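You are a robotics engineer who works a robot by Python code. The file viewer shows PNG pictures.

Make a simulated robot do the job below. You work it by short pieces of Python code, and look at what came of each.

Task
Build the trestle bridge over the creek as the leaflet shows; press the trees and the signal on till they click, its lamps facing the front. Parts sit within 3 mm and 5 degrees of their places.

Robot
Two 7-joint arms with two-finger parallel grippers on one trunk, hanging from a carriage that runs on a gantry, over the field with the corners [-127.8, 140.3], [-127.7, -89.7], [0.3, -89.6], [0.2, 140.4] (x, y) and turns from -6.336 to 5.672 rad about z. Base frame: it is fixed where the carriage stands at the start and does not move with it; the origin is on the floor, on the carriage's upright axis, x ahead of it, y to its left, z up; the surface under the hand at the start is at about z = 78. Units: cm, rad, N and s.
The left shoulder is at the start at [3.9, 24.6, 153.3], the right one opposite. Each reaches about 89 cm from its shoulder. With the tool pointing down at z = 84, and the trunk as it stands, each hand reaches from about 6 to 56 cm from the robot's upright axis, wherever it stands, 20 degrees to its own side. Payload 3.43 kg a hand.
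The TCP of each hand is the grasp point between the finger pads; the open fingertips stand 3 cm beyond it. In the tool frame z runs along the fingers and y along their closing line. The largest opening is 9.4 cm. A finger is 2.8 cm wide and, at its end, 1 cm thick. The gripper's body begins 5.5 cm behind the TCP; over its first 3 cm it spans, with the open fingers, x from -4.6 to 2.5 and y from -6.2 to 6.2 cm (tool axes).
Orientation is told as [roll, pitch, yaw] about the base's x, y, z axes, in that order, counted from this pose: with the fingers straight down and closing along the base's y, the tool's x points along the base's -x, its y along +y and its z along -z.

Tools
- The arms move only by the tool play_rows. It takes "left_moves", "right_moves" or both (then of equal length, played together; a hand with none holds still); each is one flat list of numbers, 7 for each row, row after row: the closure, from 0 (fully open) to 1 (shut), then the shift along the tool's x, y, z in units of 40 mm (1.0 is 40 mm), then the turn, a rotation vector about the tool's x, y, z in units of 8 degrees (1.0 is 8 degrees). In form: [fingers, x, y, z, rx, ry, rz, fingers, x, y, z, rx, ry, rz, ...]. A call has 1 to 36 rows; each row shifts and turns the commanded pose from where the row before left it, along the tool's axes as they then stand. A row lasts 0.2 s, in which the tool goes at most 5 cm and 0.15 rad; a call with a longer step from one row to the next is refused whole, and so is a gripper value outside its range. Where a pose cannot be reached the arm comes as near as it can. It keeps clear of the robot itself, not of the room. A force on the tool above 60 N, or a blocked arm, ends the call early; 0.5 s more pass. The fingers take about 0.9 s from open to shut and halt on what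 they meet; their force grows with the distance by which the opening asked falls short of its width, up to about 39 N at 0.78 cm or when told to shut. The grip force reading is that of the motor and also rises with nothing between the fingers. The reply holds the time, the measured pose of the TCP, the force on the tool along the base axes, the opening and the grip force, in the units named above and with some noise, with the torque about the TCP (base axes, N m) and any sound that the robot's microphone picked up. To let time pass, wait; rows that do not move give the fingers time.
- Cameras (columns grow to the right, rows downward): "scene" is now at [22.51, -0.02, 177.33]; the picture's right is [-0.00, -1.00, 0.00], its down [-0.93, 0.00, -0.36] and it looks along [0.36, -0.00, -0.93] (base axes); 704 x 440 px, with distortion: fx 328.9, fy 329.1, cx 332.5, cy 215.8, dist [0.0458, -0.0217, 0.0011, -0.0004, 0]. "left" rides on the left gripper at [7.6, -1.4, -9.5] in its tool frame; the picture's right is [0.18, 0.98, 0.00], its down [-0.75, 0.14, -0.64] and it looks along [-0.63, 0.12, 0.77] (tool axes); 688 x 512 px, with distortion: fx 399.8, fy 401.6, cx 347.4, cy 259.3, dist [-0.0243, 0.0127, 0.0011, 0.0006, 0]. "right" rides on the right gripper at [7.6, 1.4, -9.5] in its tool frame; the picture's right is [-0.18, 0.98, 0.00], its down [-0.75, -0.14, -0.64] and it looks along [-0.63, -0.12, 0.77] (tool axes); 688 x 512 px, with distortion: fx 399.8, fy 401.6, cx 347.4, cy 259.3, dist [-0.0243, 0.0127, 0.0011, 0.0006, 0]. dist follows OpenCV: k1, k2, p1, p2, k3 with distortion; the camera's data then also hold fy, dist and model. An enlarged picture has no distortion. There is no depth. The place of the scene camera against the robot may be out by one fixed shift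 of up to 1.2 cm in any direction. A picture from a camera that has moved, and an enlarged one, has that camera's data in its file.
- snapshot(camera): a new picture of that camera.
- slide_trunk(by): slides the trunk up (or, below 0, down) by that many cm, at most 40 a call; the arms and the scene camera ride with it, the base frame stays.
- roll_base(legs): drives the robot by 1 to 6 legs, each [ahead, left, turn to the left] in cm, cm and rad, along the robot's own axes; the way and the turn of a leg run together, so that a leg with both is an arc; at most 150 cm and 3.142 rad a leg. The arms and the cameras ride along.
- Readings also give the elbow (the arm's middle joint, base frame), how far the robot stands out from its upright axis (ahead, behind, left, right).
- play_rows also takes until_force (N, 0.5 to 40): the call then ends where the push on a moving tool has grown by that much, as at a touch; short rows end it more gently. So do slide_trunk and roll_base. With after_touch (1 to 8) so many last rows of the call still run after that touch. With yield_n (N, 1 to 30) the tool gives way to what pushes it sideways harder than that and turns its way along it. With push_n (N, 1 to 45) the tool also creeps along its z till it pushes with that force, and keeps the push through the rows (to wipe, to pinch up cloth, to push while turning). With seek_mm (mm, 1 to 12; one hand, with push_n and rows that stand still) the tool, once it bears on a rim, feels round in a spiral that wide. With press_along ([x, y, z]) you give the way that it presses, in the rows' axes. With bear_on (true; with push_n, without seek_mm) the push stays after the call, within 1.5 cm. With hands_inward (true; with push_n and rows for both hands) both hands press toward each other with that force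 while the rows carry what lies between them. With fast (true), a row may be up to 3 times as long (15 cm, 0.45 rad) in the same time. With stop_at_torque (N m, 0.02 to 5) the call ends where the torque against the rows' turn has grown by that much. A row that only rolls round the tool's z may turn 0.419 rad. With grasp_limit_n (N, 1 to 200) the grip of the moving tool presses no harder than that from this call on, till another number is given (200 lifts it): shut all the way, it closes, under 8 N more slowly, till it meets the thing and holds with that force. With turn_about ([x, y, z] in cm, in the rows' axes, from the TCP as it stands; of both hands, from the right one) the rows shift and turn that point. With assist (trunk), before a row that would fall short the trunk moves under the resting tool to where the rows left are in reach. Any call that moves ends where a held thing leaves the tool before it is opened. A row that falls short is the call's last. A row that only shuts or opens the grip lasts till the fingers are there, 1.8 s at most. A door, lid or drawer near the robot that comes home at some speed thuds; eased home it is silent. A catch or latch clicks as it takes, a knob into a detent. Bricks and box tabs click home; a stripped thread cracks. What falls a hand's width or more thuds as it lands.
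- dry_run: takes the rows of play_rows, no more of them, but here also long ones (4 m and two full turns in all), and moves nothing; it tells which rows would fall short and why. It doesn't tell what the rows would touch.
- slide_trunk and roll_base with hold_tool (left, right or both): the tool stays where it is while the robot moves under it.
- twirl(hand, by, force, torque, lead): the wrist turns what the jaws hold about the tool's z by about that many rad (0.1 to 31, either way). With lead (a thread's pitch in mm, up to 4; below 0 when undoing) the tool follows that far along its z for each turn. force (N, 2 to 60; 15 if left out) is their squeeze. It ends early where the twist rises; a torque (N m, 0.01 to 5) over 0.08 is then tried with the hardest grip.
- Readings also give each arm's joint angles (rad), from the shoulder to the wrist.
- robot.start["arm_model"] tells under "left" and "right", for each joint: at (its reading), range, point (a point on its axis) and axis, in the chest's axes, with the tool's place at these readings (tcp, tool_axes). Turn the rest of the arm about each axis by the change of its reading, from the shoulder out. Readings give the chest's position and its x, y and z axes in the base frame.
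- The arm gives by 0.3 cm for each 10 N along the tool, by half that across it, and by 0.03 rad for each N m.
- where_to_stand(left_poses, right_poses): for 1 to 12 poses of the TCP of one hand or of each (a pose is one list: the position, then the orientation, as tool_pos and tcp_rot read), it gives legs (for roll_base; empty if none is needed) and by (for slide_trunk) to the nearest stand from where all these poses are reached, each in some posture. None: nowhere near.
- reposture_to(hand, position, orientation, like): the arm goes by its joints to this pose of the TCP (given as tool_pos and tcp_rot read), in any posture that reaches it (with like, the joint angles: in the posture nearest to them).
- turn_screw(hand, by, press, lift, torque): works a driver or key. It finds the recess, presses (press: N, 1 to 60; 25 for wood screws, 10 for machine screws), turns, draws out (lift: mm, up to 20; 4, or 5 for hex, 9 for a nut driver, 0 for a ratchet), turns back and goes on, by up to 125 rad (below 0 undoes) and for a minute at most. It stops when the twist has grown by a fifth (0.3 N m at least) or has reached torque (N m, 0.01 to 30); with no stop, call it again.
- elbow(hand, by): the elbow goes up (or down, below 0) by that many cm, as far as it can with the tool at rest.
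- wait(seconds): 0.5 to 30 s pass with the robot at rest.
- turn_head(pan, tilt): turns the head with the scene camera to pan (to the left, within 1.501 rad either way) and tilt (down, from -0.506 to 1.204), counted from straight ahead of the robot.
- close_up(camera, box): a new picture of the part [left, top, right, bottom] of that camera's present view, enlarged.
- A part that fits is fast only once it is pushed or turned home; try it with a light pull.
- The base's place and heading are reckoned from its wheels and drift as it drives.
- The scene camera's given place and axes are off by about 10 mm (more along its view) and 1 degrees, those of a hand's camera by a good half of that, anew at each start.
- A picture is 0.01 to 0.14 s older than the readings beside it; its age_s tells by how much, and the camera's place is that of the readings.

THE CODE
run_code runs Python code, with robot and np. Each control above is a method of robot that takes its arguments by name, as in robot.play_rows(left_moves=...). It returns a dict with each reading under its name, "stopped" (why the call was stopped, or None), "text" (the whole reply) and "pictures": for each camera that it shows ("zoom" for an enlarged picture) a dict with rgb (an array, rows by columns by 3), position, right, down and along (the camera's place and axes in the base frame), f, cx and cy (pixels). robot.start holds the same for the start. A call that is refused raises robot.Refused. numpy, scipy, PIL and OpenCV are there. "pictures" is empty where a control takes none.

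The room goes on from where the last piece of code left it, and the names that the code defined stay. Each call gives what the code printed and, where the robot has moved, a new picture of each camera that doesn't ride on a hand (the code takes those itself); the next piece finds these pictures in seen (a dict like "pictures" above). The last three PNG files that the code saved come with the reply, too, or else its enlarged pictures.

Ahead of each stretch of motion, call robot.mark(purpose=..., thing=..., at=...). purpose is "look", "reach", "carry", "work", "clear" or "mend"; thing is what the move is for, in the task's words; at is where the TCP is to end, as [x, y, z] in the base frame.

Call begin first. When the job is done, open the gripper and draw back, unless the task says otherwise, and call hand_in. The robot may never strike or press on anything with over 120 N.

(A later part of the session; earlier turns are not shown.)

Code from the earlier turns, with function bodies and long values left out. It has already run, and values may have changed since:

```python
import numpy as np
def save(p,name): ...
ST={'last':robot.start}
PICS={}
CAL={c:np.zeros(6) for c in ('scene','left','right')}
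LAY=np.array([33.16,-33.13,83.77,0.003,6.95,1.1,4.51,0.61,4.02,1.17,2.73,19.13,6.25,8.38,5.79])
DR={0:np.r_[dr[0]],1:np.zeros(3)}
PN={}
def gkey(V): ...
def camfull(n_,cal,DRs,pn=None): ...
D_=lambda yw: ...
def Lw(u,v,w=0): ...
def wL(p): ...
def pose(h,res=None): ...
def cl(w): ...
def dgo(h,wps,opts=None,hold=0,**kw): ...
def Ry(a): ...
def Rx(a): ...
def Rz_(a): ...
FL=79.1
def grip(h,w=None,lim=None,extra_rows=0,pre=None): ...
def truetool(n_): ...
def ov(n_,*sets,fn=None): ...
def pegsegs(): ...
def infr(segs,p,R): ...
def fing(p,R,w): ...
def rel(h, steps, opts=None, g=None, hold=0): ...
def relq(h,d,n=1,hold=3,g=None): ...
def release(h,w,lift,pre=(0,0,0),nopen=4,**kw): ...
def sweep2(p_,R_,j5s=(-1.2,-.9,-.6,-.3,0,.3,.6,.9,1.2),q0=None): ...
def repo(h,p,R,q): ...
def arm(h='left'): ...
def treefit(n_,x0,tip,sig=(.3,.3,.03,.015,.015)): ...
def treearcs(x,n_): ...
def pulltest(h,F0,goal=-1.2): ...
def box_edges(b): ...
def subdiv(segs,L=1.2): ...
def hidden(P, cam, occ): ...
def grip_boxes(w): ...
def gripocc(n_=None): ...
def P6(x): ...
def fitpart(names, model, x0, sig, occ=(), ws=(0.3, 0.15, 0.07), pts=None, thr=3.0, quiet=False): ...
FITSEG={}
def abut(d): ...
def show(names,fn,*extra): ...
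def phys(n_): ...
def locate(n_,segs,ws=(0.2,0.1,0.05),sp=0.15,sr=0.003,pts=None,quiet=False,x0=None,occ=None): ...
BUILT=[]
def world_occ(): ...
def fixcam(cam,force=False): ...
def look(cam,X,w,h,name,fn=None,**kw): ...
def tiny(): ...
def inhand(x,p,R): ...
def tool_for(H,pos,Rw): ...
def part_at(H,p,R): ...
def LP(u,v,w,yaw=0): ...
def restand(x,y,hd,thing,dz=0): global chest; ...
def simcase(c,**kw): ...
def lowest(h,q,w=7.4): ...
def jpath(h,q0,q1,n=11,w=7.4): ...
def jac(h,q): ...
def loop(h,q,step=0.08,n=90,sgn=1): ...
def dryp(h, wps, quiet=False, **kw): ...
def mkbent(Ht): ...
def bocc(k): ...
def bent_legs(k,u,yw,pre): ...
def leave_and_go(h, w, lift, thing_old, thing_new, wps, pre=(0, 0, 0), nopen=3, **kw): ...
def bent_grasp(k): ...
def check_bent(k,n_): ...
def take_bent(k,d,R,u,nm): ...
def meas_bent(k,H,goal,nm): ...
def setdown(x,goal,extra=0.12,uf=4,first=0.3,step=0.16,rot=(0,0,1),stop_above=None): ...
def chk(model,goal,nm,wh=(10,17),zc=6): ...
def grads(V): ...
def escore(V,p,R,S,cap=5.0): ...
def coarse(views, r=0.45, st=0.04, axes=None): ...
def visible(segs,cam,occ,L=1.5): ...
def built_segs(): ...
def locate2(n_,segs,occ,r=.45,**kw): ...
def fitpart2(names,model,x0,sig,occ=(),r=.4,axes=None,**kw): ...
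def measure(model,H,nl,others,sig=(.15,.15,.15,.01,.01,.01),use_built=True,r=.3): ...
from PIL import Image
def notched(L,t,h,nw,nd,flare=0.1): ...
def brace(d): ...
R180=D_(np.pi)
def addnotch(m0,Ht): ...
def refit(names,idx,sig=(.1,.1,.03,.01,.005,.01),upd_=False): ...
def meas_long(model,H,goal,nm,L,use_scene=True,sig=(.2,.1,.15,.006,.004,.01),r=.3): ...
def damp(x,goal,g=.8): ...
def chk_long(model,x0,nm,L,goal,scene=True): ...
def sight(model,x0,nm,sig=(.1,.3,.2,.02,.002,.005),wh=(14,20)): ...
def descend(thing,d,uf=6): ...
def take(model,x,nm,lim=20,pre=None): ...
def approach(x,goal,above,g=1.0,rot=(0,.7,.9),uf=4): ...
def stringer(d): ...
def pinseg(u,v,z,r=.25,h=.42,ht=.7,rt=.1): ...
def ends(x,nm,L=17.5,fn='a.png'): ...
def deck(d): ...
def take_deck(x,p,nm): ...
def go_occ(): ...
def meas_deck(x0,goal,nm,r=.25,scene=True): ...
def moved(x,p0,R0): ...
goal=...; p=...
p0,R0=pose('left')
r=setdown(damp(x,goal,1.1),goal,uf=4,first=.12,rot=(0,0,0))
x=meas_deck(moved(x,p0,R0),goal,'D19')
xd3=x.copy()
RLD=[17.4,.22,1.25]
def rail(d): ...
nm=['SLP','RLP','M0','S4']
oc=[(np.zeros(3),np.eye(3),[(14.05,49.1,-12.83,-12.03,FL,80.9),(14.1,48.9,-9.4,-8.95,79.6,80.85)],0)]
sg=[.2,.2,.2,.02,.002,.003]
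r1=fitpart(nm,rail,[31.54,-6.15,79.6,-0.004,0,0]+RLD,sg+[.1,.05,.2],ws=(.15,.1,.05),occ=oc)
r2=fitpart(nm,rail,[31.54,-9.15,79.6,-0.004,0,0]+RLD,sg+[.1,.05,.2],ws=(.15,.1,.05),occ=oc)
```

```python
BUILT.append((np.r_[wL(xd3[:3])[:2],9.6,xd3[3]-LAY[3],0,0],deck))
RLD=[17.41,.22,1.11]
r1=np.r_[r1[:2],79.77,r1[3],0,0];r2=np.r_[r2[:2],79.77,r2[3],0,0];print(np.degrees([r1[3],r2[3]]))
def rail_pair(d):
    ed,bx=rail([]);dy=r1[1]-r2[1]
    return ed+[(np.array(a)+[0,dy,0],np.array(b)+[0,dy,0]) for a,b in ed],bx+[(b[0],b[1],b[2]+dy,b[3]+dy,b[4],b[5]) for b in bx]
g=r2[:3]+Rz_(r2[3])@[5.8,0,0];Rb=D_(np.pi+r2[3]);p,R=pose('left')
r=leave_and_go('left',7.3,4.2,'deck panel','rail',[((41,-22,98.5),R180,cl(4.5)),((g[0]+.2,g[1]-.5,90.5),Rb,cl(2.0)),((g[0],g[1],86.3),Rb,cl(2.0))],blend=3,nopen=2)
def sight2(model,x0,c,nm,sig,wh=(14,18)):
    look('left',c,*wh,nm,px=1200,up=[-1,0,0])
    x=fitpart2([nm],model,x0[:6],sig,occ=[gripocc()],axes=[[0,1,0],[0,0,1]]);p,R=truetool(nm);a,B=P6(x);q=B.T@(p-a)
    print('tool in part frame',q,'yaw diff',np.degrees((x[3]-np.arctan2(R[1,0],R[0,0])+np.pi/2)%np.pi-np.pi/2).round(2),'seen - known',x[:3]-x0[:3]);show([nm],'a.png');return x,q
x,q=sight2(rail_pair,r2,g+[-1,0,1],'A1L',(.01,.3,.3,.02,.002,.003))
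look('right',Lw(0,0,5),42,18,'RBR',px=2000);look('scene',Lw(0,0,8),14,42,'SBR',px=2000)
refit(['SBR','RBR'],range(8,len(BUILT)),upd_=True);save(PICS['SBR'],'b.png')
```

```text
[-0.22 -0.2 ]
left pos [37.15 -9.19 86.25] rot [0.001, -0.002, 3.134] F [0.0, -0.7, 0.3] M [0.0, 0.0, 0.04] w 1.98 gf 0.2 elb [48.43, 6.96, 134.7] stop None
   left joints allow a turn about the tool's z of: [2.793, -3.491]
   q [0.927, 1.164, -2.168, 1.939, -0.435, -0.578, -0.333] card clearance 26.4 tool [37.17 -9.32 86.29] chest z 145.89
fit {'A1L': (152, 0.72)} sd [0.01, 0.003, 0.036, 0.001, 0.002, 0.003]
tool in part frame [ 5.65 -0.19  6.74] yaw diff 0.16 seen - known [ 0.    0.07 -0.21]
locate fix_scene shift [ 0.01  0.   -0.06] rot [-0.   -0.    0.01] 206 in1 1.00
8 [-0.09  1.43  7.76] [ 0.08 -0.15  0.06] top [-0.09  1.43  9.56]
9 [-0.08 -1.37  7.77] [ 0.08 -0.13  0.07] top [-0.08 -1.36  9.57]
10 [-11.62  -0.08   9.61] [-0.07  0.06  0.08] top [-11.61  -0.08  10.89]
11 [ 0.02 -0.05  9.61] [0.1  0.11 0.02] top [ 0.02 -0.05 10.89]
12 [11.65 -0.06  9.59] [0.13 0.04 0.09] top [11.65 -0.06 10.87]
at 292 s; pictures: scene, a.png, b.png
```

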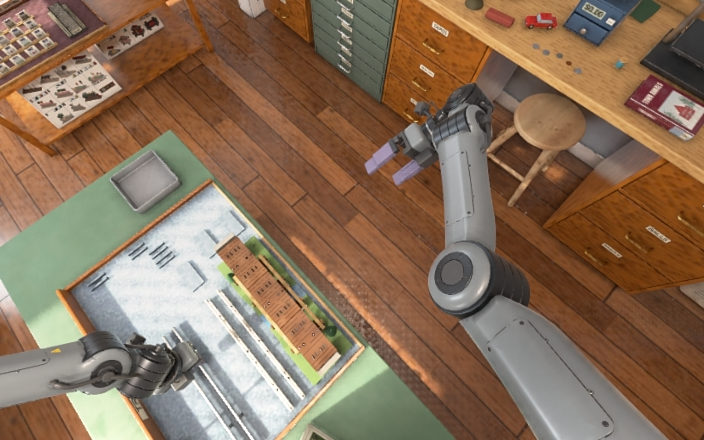

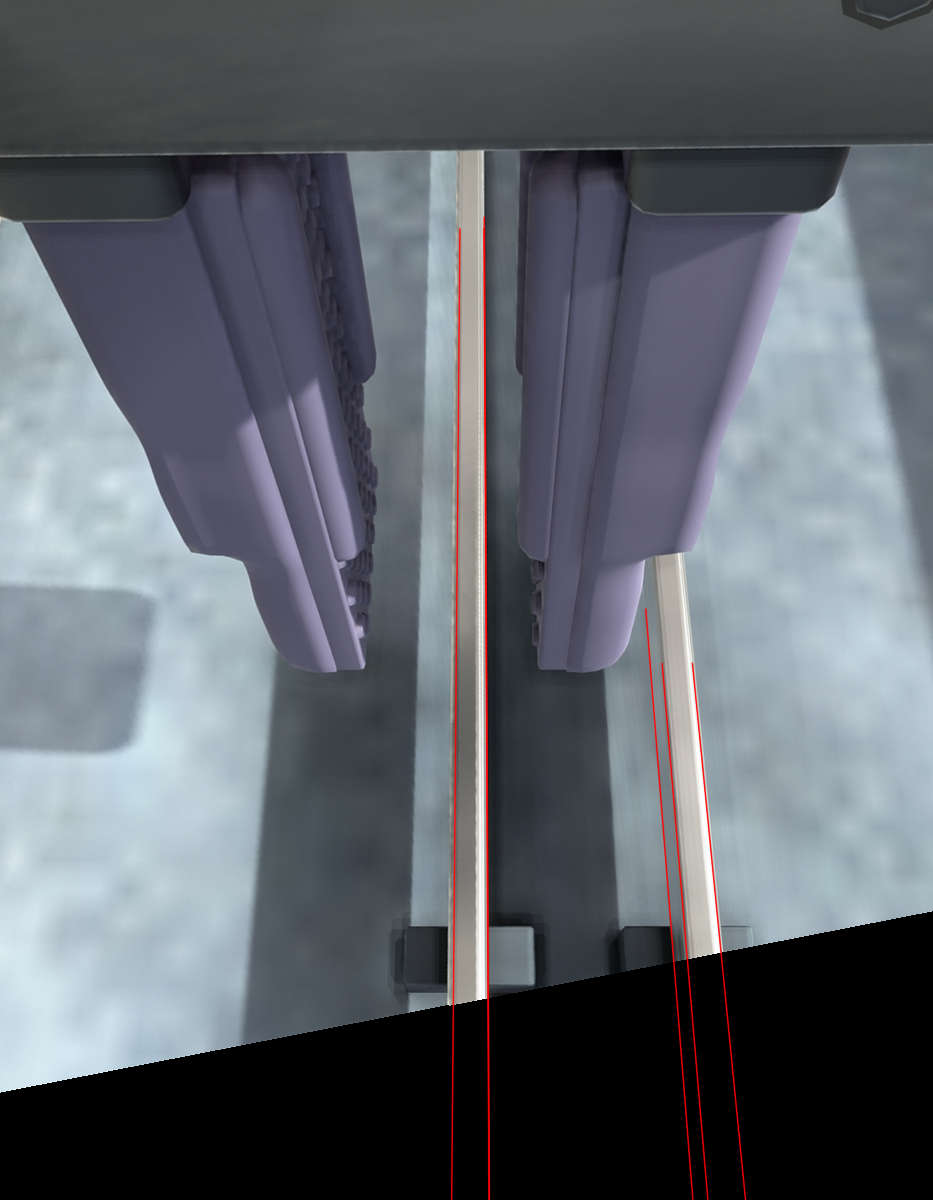

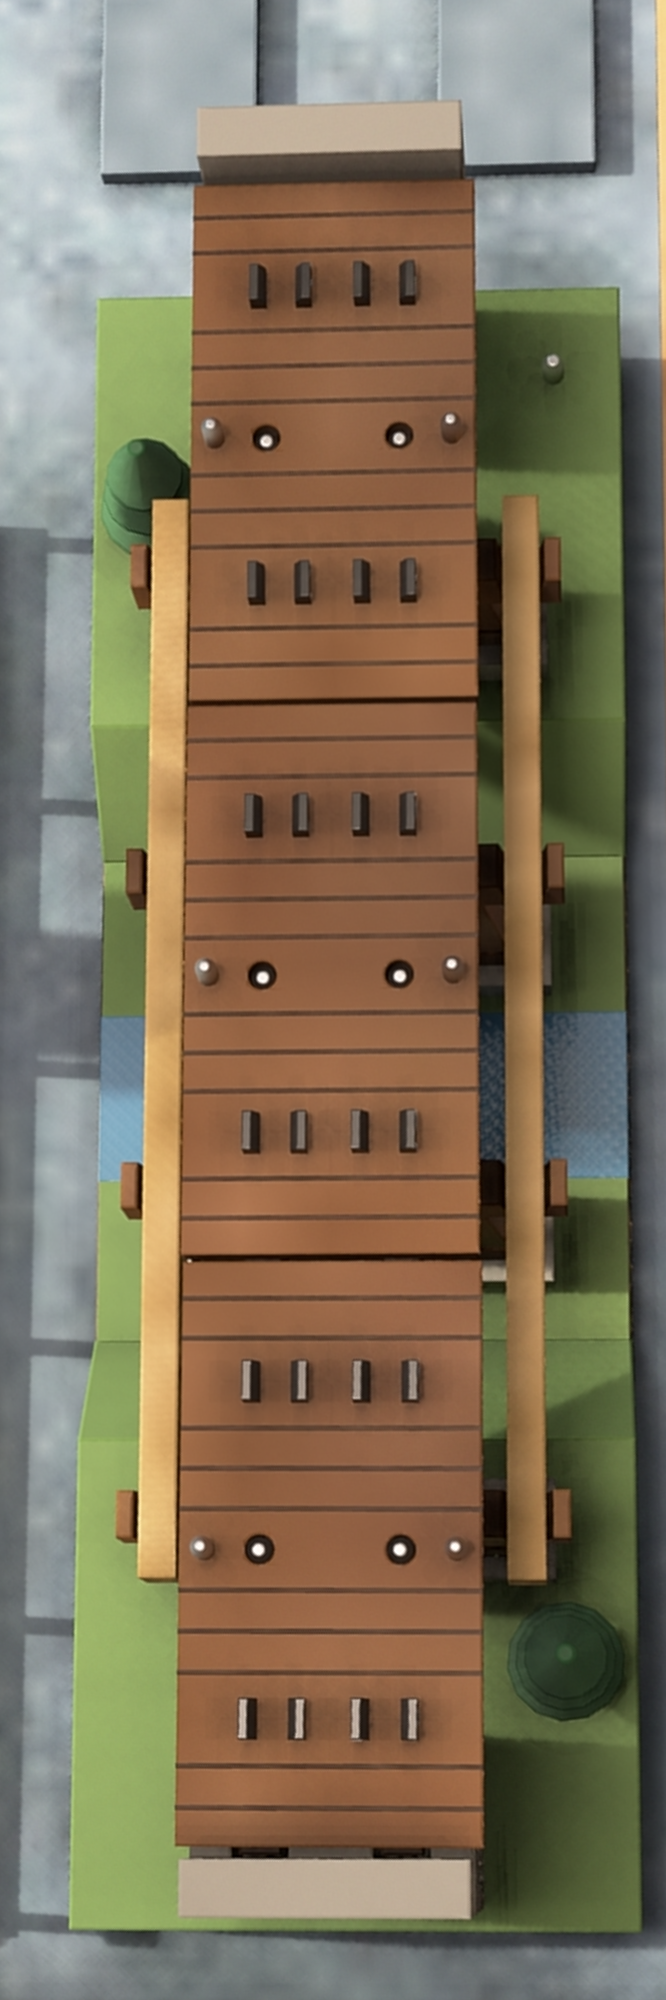

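```python
r=descend('rail',np.array([0.15,0.15,-3.15]))
x,q=sight2(rail_pair,r2+[0,0,.1,0,0,0],g+[0,0,1],'A2L',(.01,.3,.05,.02,.002,.003),wh=(10,13))
```

```text
left pos [37.32 -8.99 83.08] rot [0.001, 0.0, 3.134] F [0.6, -0.4, -0.2] M [0.02, -0.03, 0.01] w 1.98 gf 0.0 elb [47.87, 5.94, 132.98] stop None
   left joints allow a turn about the tool's z of: [2.793, -3.491]
   moved [ 0.19  0.25 -3.21]
fit {'A2L': (125, 0.47)} sd [0.01, 0.005, 0.027, 0.001, 0.002, 0.003]
tool in part frame [ 5.84 -0.    3.38] yaw diff 0.16 seen - known [-0.    0.13 -0.17]
at 294 s; pictures: scene, a.png
```

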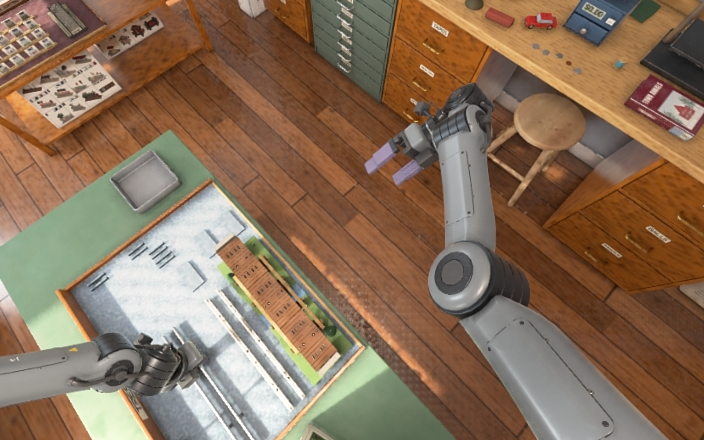

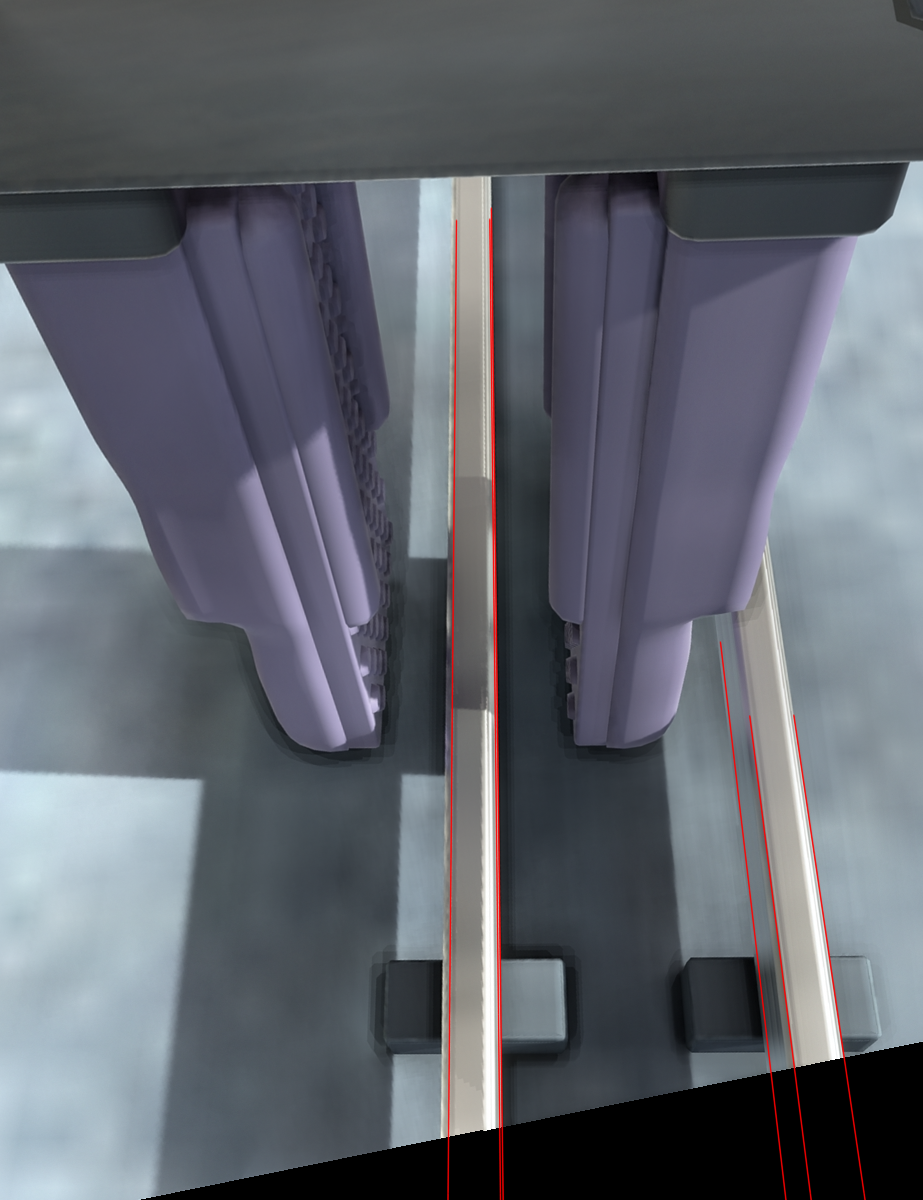

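```python
RLD=[17.41,.245,1.11]
def meas_rail(model,x0,goal,nm,L=17.4,r=.3,left=True,sig=(.2,.15,.2,.008,.004,.01)):
    c=x0[:3];look('right',c+[0,0,0],2*L+4,8,nm+'R',px=2000);look('scene',c,8,2*L+4,nm+'S',px=2000)
    occ=world_occ()+[gripocc()]
    x=np.array(x0[:6]);ed,bx=model([])
    vs=[]
    for n_,ax in((nm+'S',[[1,0,0],[0,1,0]]),(nm+'R',[[1,0,0],[0,0,1]])):
        p,R=camfull(n_,CAL,DR,PN.get(gkey(PICS[n_])));s=visible(infr(ed,*P6(x)),p,[(*P6(x),bx,.02)]+occ);d=coarse([(PICS[n_],p,R,s)],r,axes=ax);x[:3]+=d
    x=fitpart([nm+'R',nm+'S'],model,x,sig,occ=occ,ws=(.15,.08,.05))
    print('  off goal',x[:3]-goal[:3],np.degrees(x[3:6]-goal[3:6]),'vs predicted',x[:3]-x0[:3]);show([nm+'R'],'b.png')
    ims=[ov(nm+'S',FITSEG[nm+'S'])[900:]]
    if left:
        p,R=pose('left');look('left',p+[1.5,0,-3],10,13,nm+'L',px=1100,up=[-1,0,0]);ims.append(PICS[nm+'L']['rgb'])
    Image.fromarray(np.hstack(ims)).save('a.png');return x
r=grip('left',None,25,extra_rows=1)
p,R=pose('left');H=inhand(np.r_[p+R@[-5.82,0,3.28],np.arctan2(R[1,0],R[0,0]),0,0],p,R);print(H[0],H[1].round(3))
goal=LP(0.01,1.04,10.3,0)
pt,Rt=tool_for(H,Lw(0.05,1.1,12.1),Rz_(LAY[3]))
if 0.25<ST['last']['left_grip_width']<0.55:
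    robot.mark(purpose='carry',thing='rail',at=(pt-[0,0,1.8]).tolist())
    r=dgo('left',[(p+[0,-.3,6],R,1),((pt[0],-22,pt[2]+1.2),Rt,1),(pt+[0,0,1.2],Rt,1),(pt,Rt,1)],hold=2,blend=3)
    x=meas_rail(rail,part_at(H,*pose('left')),goal,'A3')
```

```text
left pos [37.31 -9.   83.07] rot [0.001, 0.0, 3.134] F [0.4, -0.6, 0.1] M [0.01, 0.05, 0.0] w 0.45 gf 21.9 elb [47.87, 5.94, 132.98] stop None
   left joints allow a turn about the tool's z of: [2.793, -3.491]
[-5.82  0.    3.28] [[ 1. -0. -0.]
 [-0. -1. -0.]
 [-0.  0. -1.]]
left pos [ 39.35 -31.98  98.93] rot [0.003, 0.001, -3.139] F [-0.3, -0.7, -0.2] M [0.03, -0.02, 0.02] w 0.45 gf 21.4 elb [51.84, -8.93, 137.25] stop None
   left joints allow a turn about the tool's z of: [3.491, -2.793]
locate fix_scene shift [-0.02 -0.    0.04] rot [ 0.    0.01 -0.01] 181 in1 0.99
fit {'A3R': (229, 0.51), 'A3S': (171, 0.4)} sd [0.011, 0.005, 0.003, 0.0, 0.003, 0.0]
  off goal [ 0.   -0.07  1.98] [ 0.09 -0.2  -0.31] vs predicted [-0.16 -0.01  0.04]
at 299 s; pictures: scene, b.png, a.png
```

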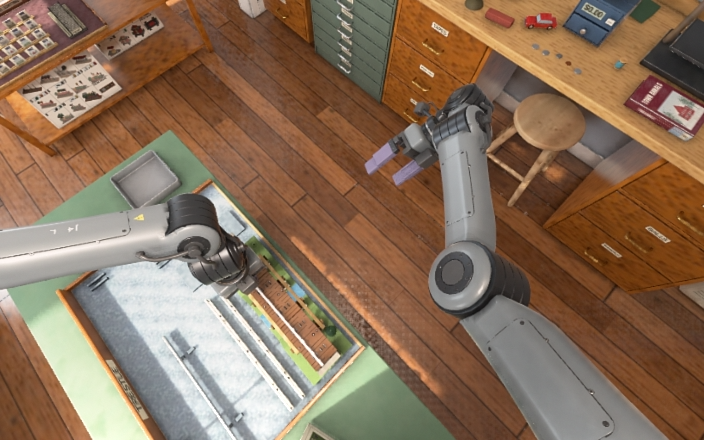

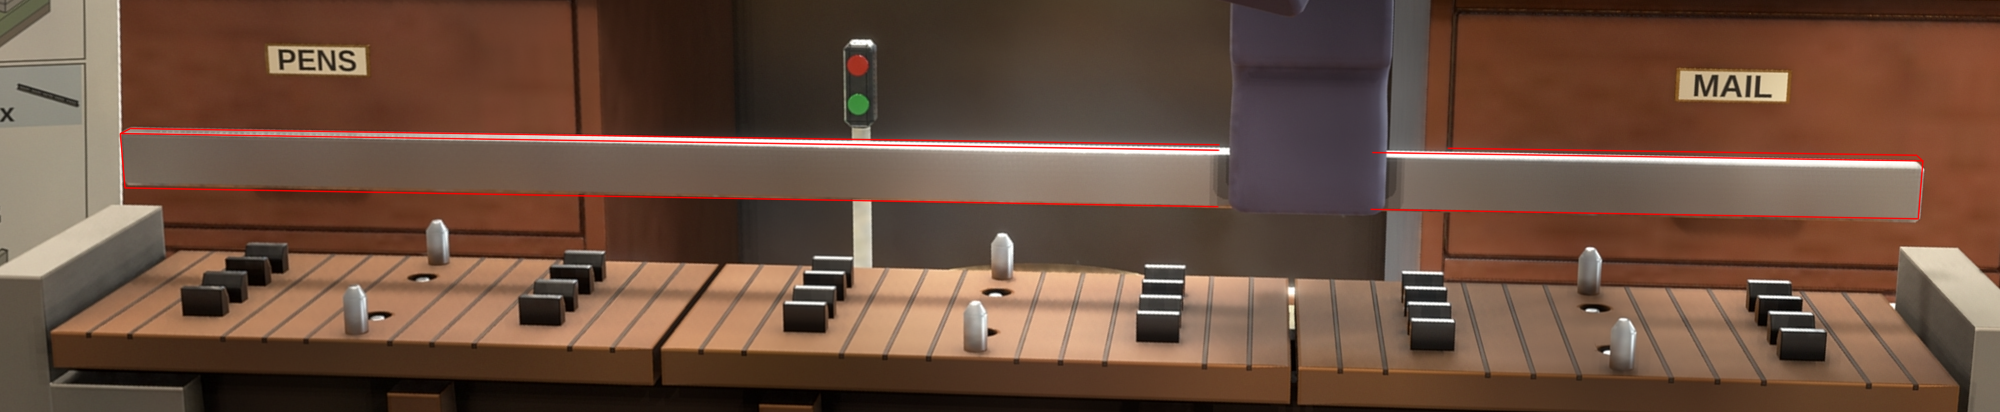

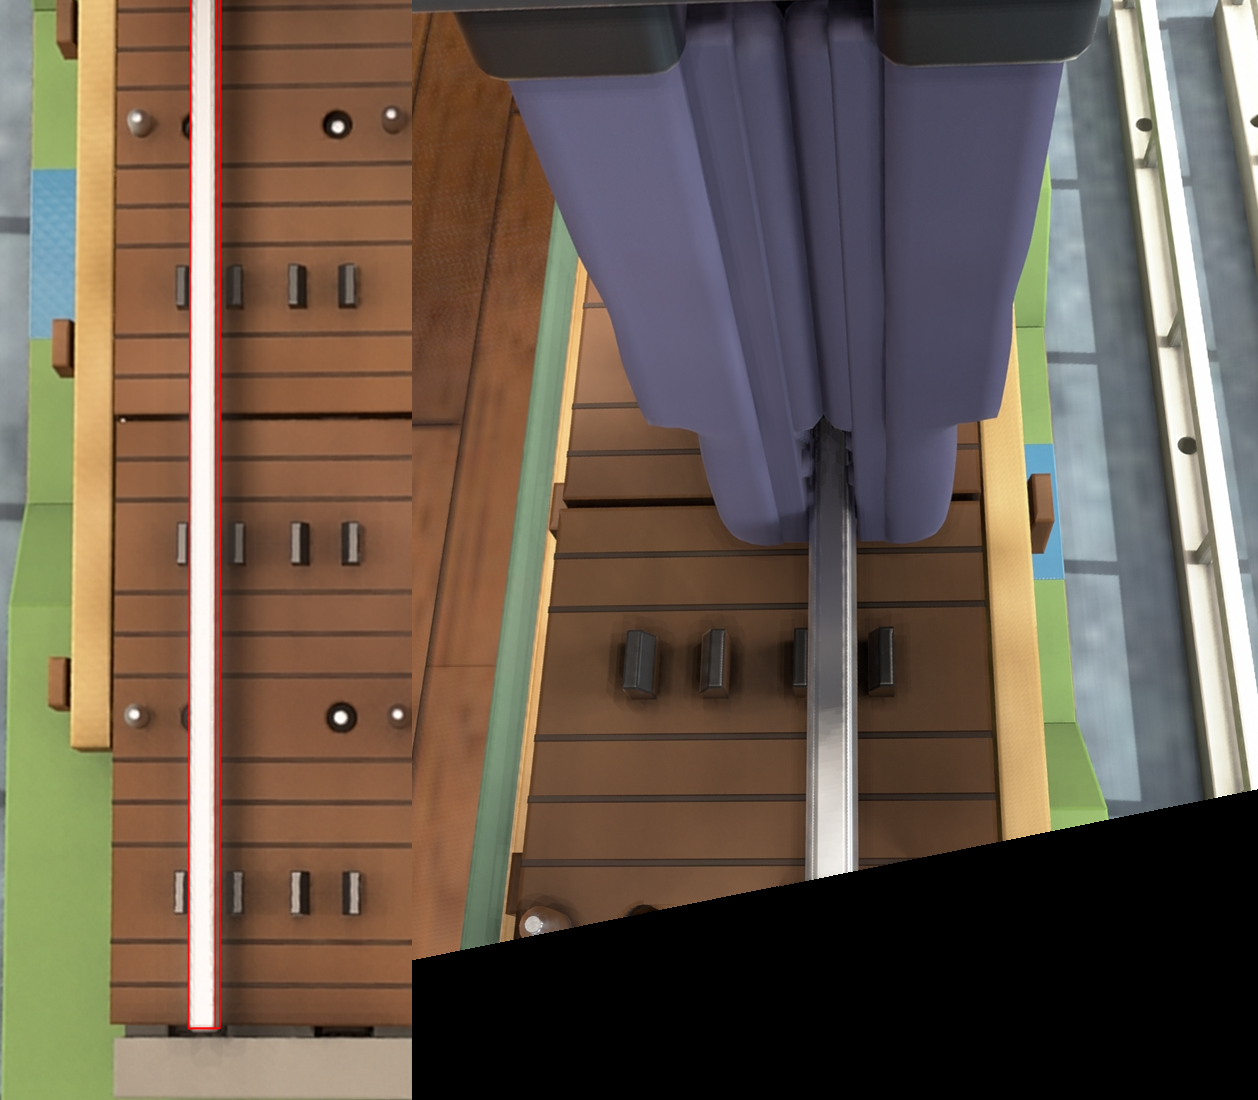

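```python
xx=x.copy();xx[0]-=.03;xx[5]=np.radians(-.15)
p0,R0=pose('left');r=approach(xx,goal,1.15,g=.9,rot=(0,0,0))
x=meas_rail(rail,moved(xx,p0,R0),goal,'A4',r=.2)
```

```text
correct [0.02 0.06] down 0.83 turn [ 0.  0. -0.]
left pos [ 39.33 -31.83  98.05] rot [0.003, 0.001, -3.139] F [0.8, -0.5, -1.3] M [-0.06, -0.01, 0.03] w 0.45 gf 21.6 elb [51.95, -8.94, 136.59] stop None
   left joints allow a turn about the tool's z of: [3.491, -2.793]
   moved [ 0.11  0.29 -1.02]
locate fix_scene shift [-0.    0.    0.01] rot [-0. -0.  0.] 181 in1 0.99
fit {'A4R': (222, 0.55), 'A4S': (167, 0.69)} sd [0.01, 0.005, 0.003, 0.0, 0.003, 0.0]
  off goal [0.03 0.09 1.04] [ 0.02 -0.5  -0.3 ] vs predicted [-0.06 -0.14  0.08]
at 300 s; pictures: scene, b.png, a.png
```

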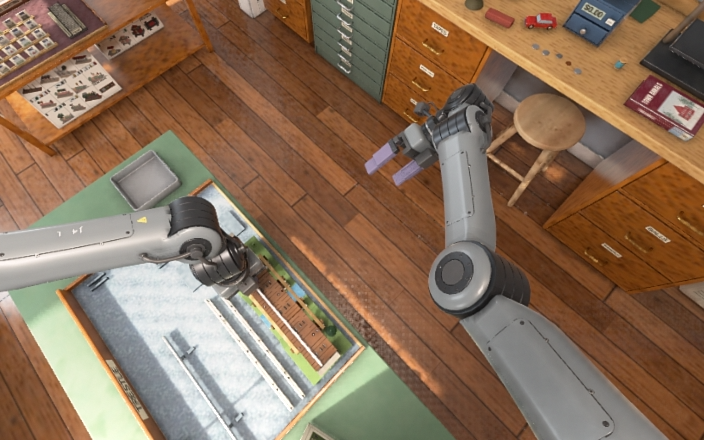

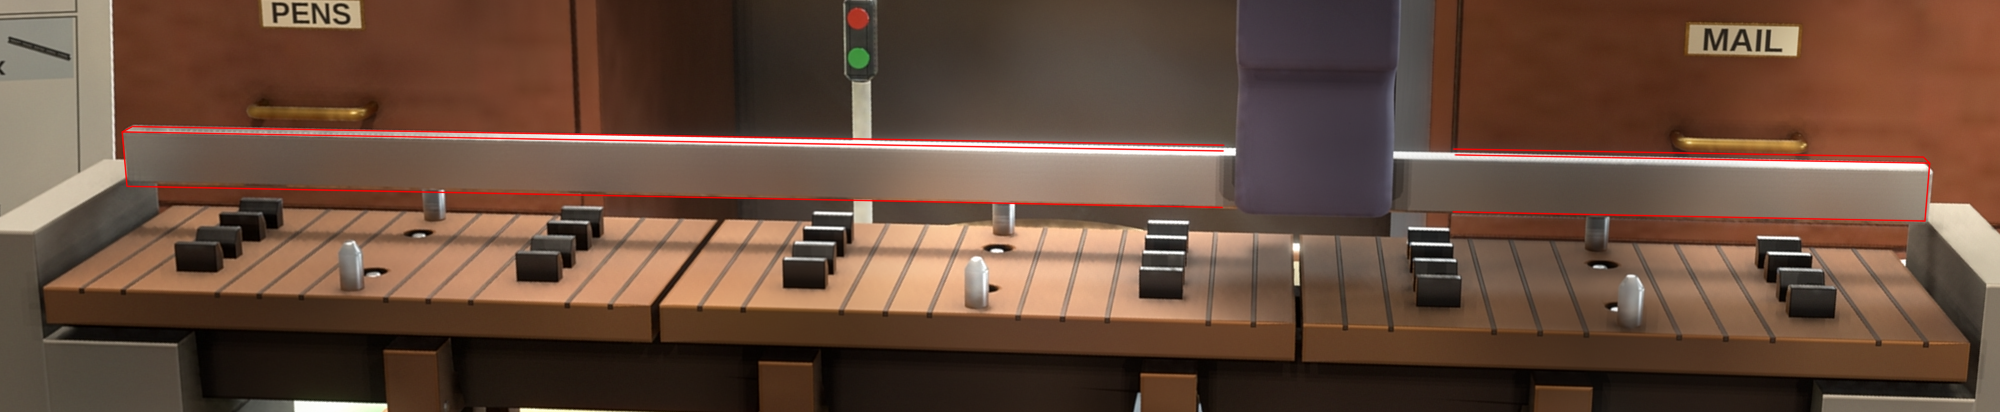

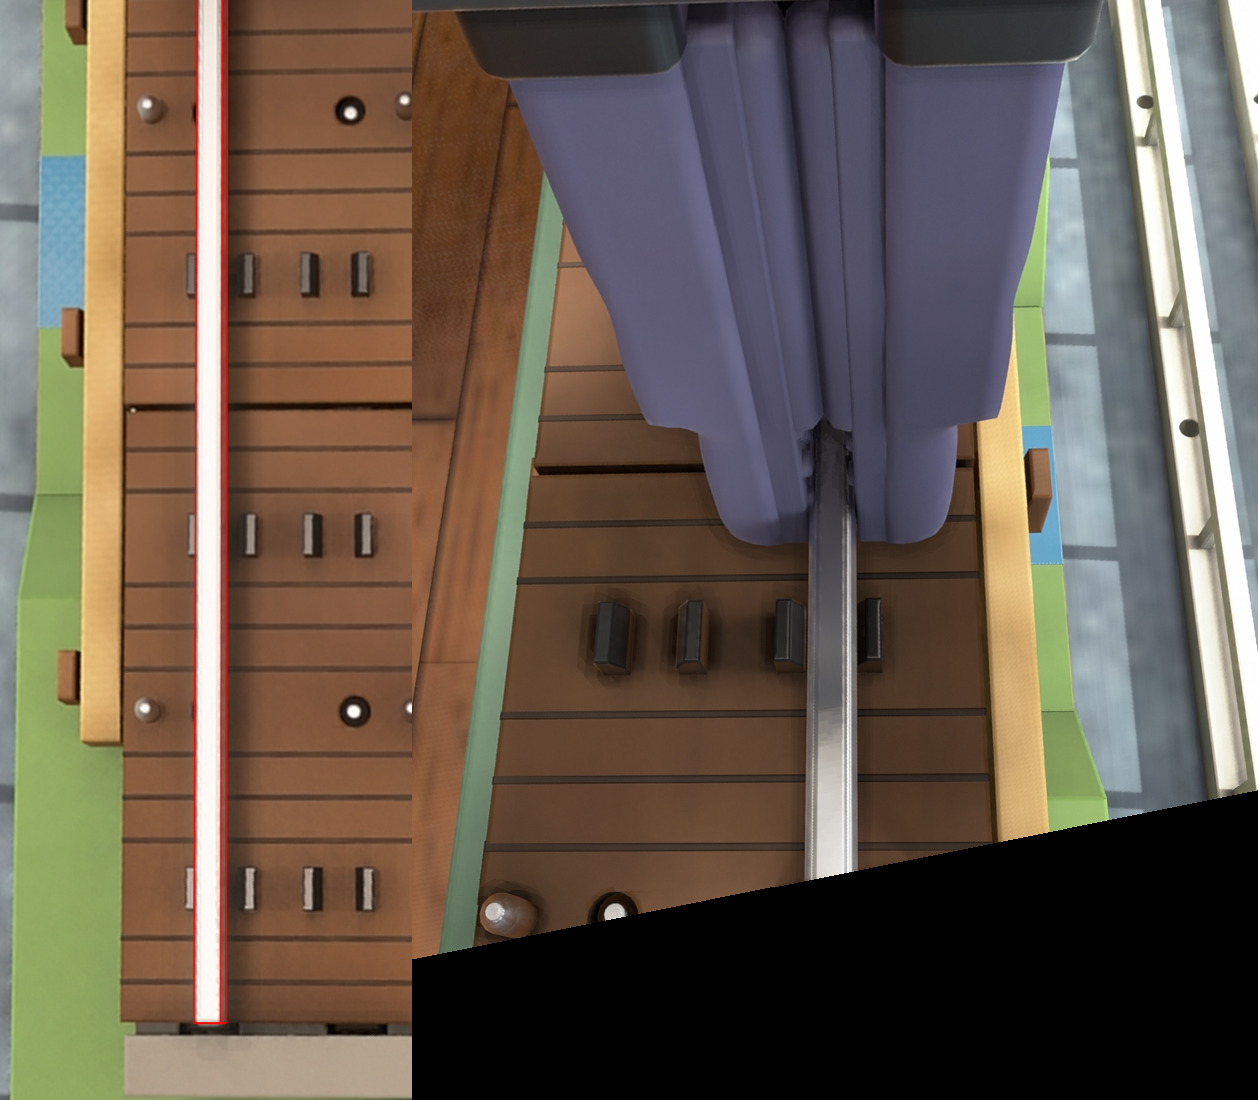

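```python
p0,R0=pose('left');xx=x.copy();r=rel('left',[([-0.02,-0.07,-0.2],2),([0,0,-0.9],6)],{'until_force':3.5},hold=1)
x=meas_rail(rail,np.r_[goal[:3],xx[3:]],goal,'A5',r=.15)
```

```text
left pos [ 39.3  -31.9   97.02] rot [0.003, 0.0, -3.139] F [-0.7, 0.0, 1.8] M [0.0, 0.04, -0.01] w 0.45 gf 22.4 elb [51.77, -9.12, 135.91] stop None
   left joints allow a turn about the tool's z of: [3.491, -2.793]
   moved [-0.21 -0.2  -0.96]
fit {'A5R': (206, 0.75), 'A5S': (116, 0.53)} sd [0.008, 0.007, 0.003, 0.001, 0.004, 0.0]
  off goal [ 0.01 -0.07 -0.04] [ 0.04 -0.05  0.01] vs predicted [ 0.01 -0.07 -0.04]
at 302 s; pictures: scene, b.png, a.png
```

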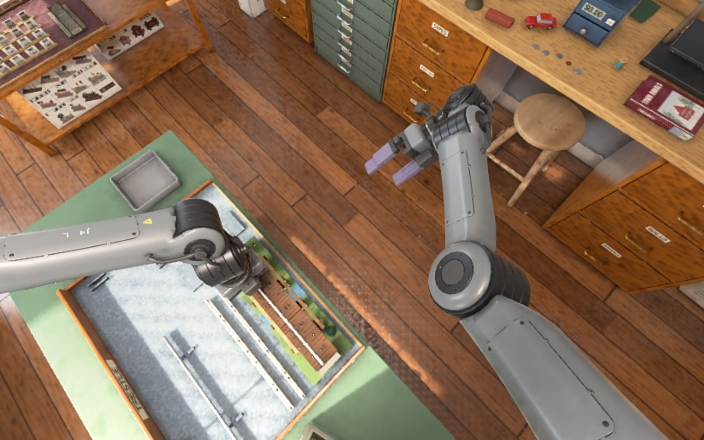

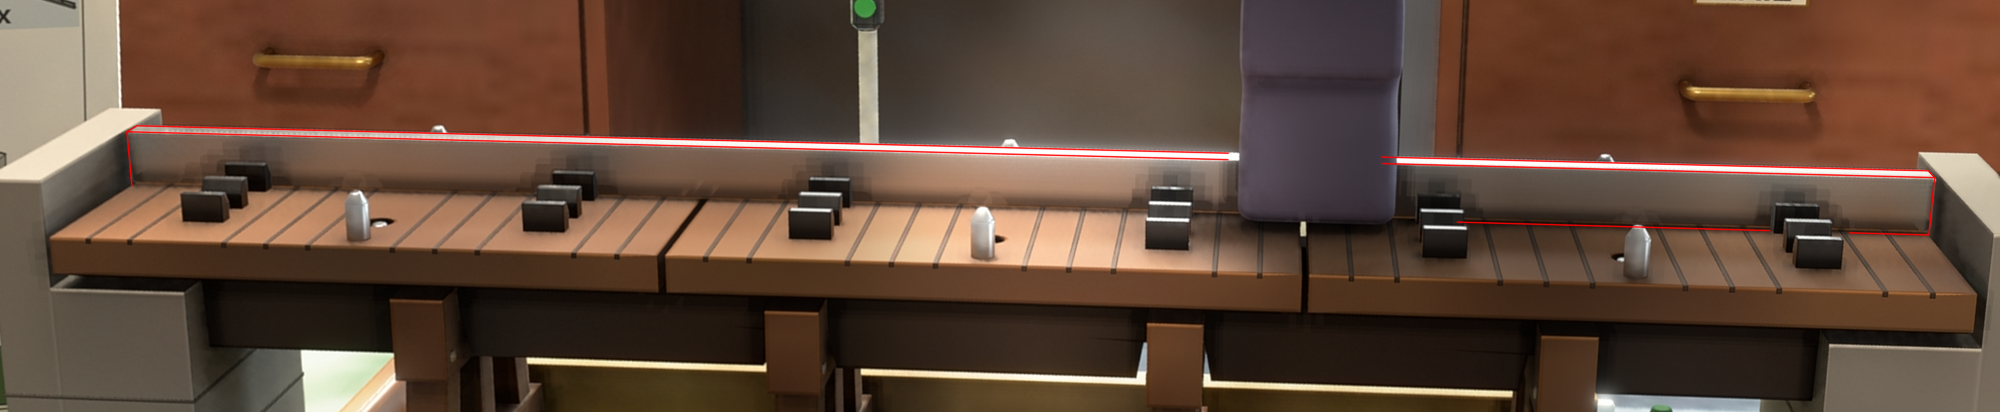

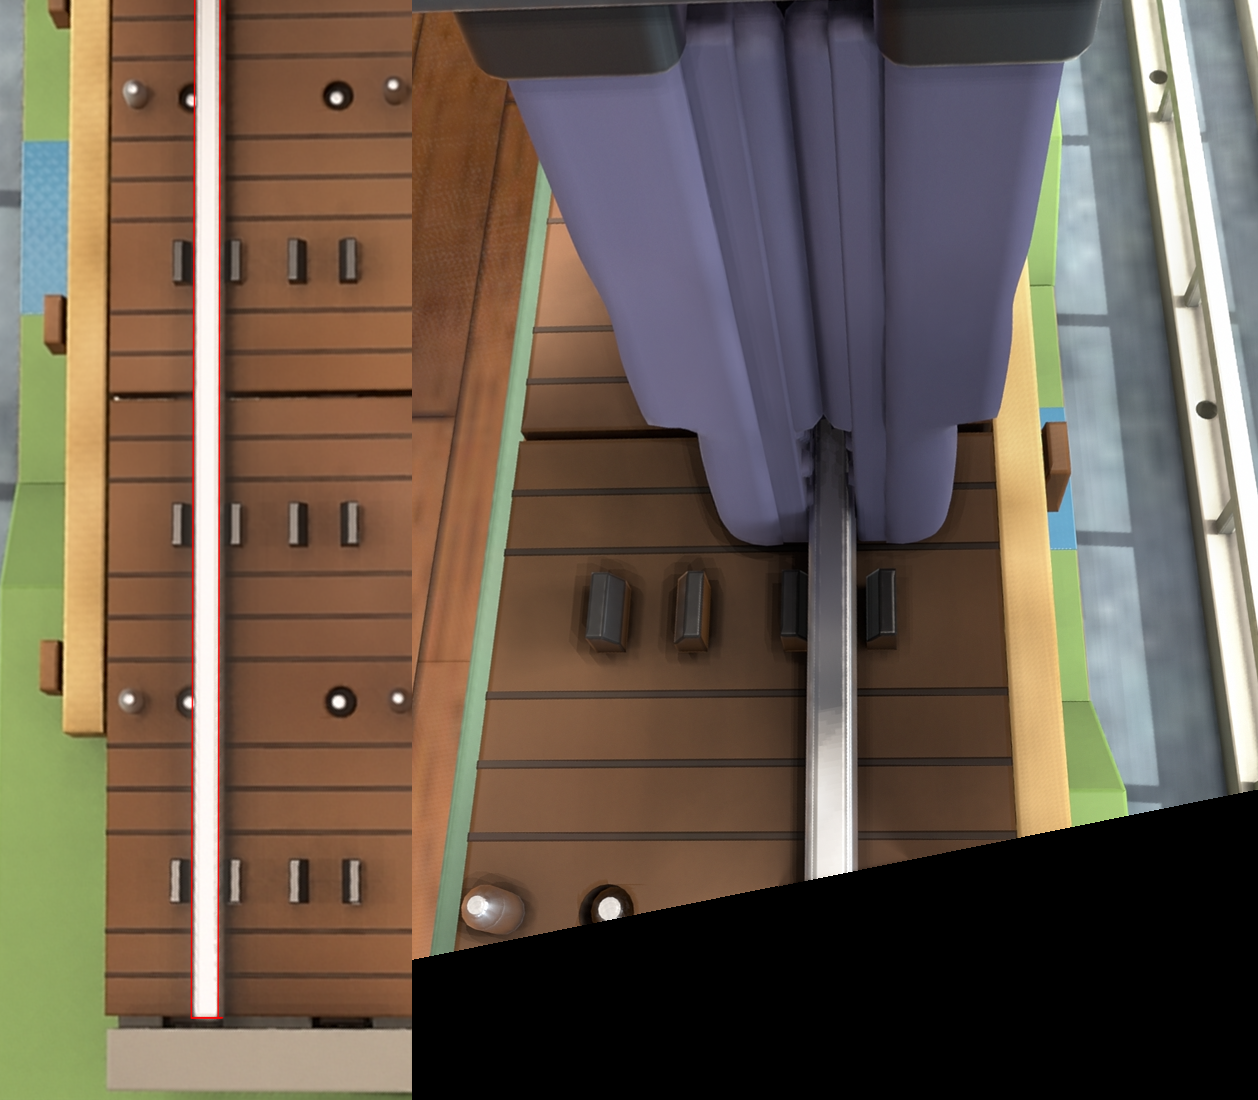

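```python
BUILT.append((np.r_[wL(x[:3])[:2],10.3,x[3]-LAY[3],0,0],rail))
g=r1[:3]+Rz_(r1[3])@[5.8,0,0];Rb=D_(np.pi+r1[3]+.002);p,R=pose('left')
r=leave_and_go('left',1.6,3.2,'rail','rail',[((38.3,-20,98.5),R180,cl(2.0)),((g[0]+.2,g[1]-.5,90.5),Rb,cl(2.0)),((g[0]+.1,g[1]+.1,86.3),Rb,cl(2.0))],blend=3,nopen=2)
x,q=sight2(rail,r1+[0,0,.08,0,0,0],g+[-1,0,1],'A6L',(.01,.3,.01,.02,.002,.003))
look('right',Lw(0,0,5),42,18,'RBR',px=2000);look('scene',Lw(0,0,8),14,42,'SBR',px=2000)
refit(['SBR','RBR'],range(10,len(BUILT)),upd_=True)
```

```text
left pos [37.37 -6.03 86.17] rot [0.0, -0.003, -3.139] F [0.1, -0.5, 0.7] M [0.01, -0.03, 0.0] w 2.01 gf 0.1 elb [46.92, 9.77, 135.8] stop None
   left joints allow a turn about the tool's z of: [2.618, -3.491]
   q [0.864, 1.246, -2.142, 1.937, -0.372, -0.552, -0.429] card clearance 26.8 tool [37.54 -6.09 86.17] chest z 145.79
fit {'A6L': (118, 0.55)} sd [0.01, 0.004, 0.01, 0.001, 0.002, 0.003]
tool in part frame [6.   0.   6.36] yaw diff -0.55 seen - known [-0.    0.11 -0.04]
10 [-11.61  -0.1    9.62] [0.07 0.11 0.08] top [-11.6  -0.1  10.9]
11 [ 0.03 -0.1   9.62] [ 0.    0.22 -0.  ] top [ 0.03 -0.1  10.9 ]
12 [11.66 -0.08  9.6 ] [0.09 0.1  0.11] top [11.67 -0.08 10.88]
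13 [ 0.03  0.98 10.26] [0.13 0.79 0.07] top [ 0.03  0.96 11.37]
at 306 s; pictures: scene, a.png
```

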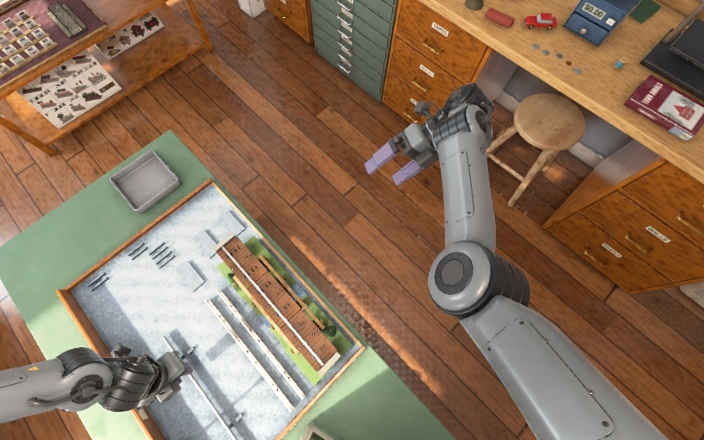

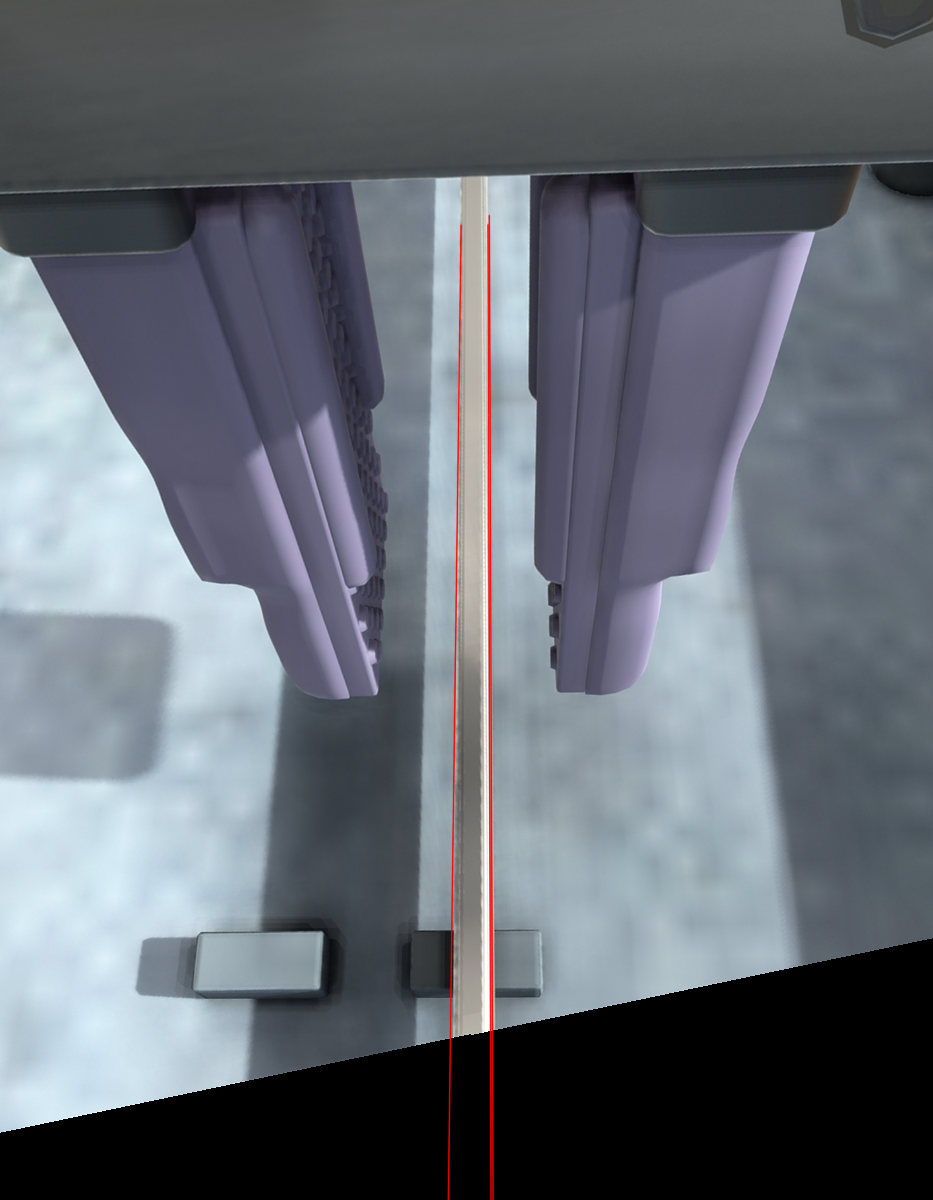

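```python
p,R=pose('left');robot.mark(purpose='reach',thing='rail',at=(p+[-.15,0,-3.02]).tolist())
r=rel('left',[([-.13,-0.02,-.8],2,[0,0,np.radians(-.3)]),([0,0,-1.8],3),([0,0,-.42],2)],{'until_force':6},hold=1)
x,q=sight2(rail,r1+[0,0,.08,0,0,0],g+[0,0,1],'A7L',(.01,.3,.01,.02,.002,.003),wh=(10,13))
if not r['stopped'] and abs(q[1])<.25:
    r=grip('left',None,25,extra_rows=1,pre=(0,-q[1],0) if abs(q[1])>.09 else None)
    p,R=pose('left');H=inhand(np.r_[p+R@[-q[0]-.08,0,q[2]],np.arctan2(R[1,0],R[0,0]),0,0],p,R)
    goal=LP(0.02,-1.19,10.3,0)
    pt,Rt=tool_for(H,Lw(0.05,-1.1,12.0),Rz_(LAY[3]))
    if 0.25<ST['last']['left_grip_width']<0.55:
        robot.mark(purpose='carry',thing='rail',at=(pt-[0,0,1.7]).tolist())
        r=dgo('left',[(p+[0,-.3,6],R,1),((pt[0],-22,pt[2]+1.4),Rt,1),(pt+[0,0,1.4],Rt,1),(pt,Rt,1)],hold=2,blend=3)
        x=meas_rail(rail,part_at(H,*pose('left')),goal,'A8')
```

```text
left pos [37.27 -5.97 83.15] rot [-0.001, -0.002, 3.133] F [0.1, 0.1, 0.8] M [0.0, -0.02, -0.02] w 2.01 gf 0.1 elb [47.02, 8.2, 133.67] stop None
   left joints allow a turn about the tool's z of: [2.618, -3.665]
   moved [-0.2   0.23 -2.99]
fit {'A7L': (95, 0.54)} sd [0.01, 0.005, 0.01, 0.001, 0.002, 0.003]
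tool in part frame [5.8  0.14 3.48] yaw diff 0.04 seen - known [ 0.    0.21 -0.16]
left pos [37.37 -6.19 82.97] rot [-0.001, 0.0, 3.133] F [-0.1, -0.7, -0.1] M [-0.04, -0.02, -0.02] w 0.4 gf 24.4 elb [47.18, 7.99, 133.81] stop None
   left joints allow a turn about the tool's z of: [2.618, -3.665]
left pos [ 39.18 -34.21  98.72] rot [-0.001, 0.0, 3.133] F [0.8, 0.1, -0.1] M [-0.02, -0.03, -0.01] w 0.4 gf 24.6 elb [51.46, -10.5, 135.75] stop None
   left joints allow a turn about the tool's z of: [3.491, -2.793]
locate fix_scene shift [ 0.01  0.   -0.08] rot [-0.    0.01  0.01] 148 in1 0.99
fit {'A8R': (228, 0.57), 'A8S': (164, 0.35)} sd [0.01, 0.006, 0.003, 0.001, 0.004, 0.0]
  off goal [ 0.01 -0.02  1.64] [-0.48  0.53 -0.21] vs predicted [-0.02 -0.08  0.17]
at 313 s; pictures: scene, b.png, a.png
```

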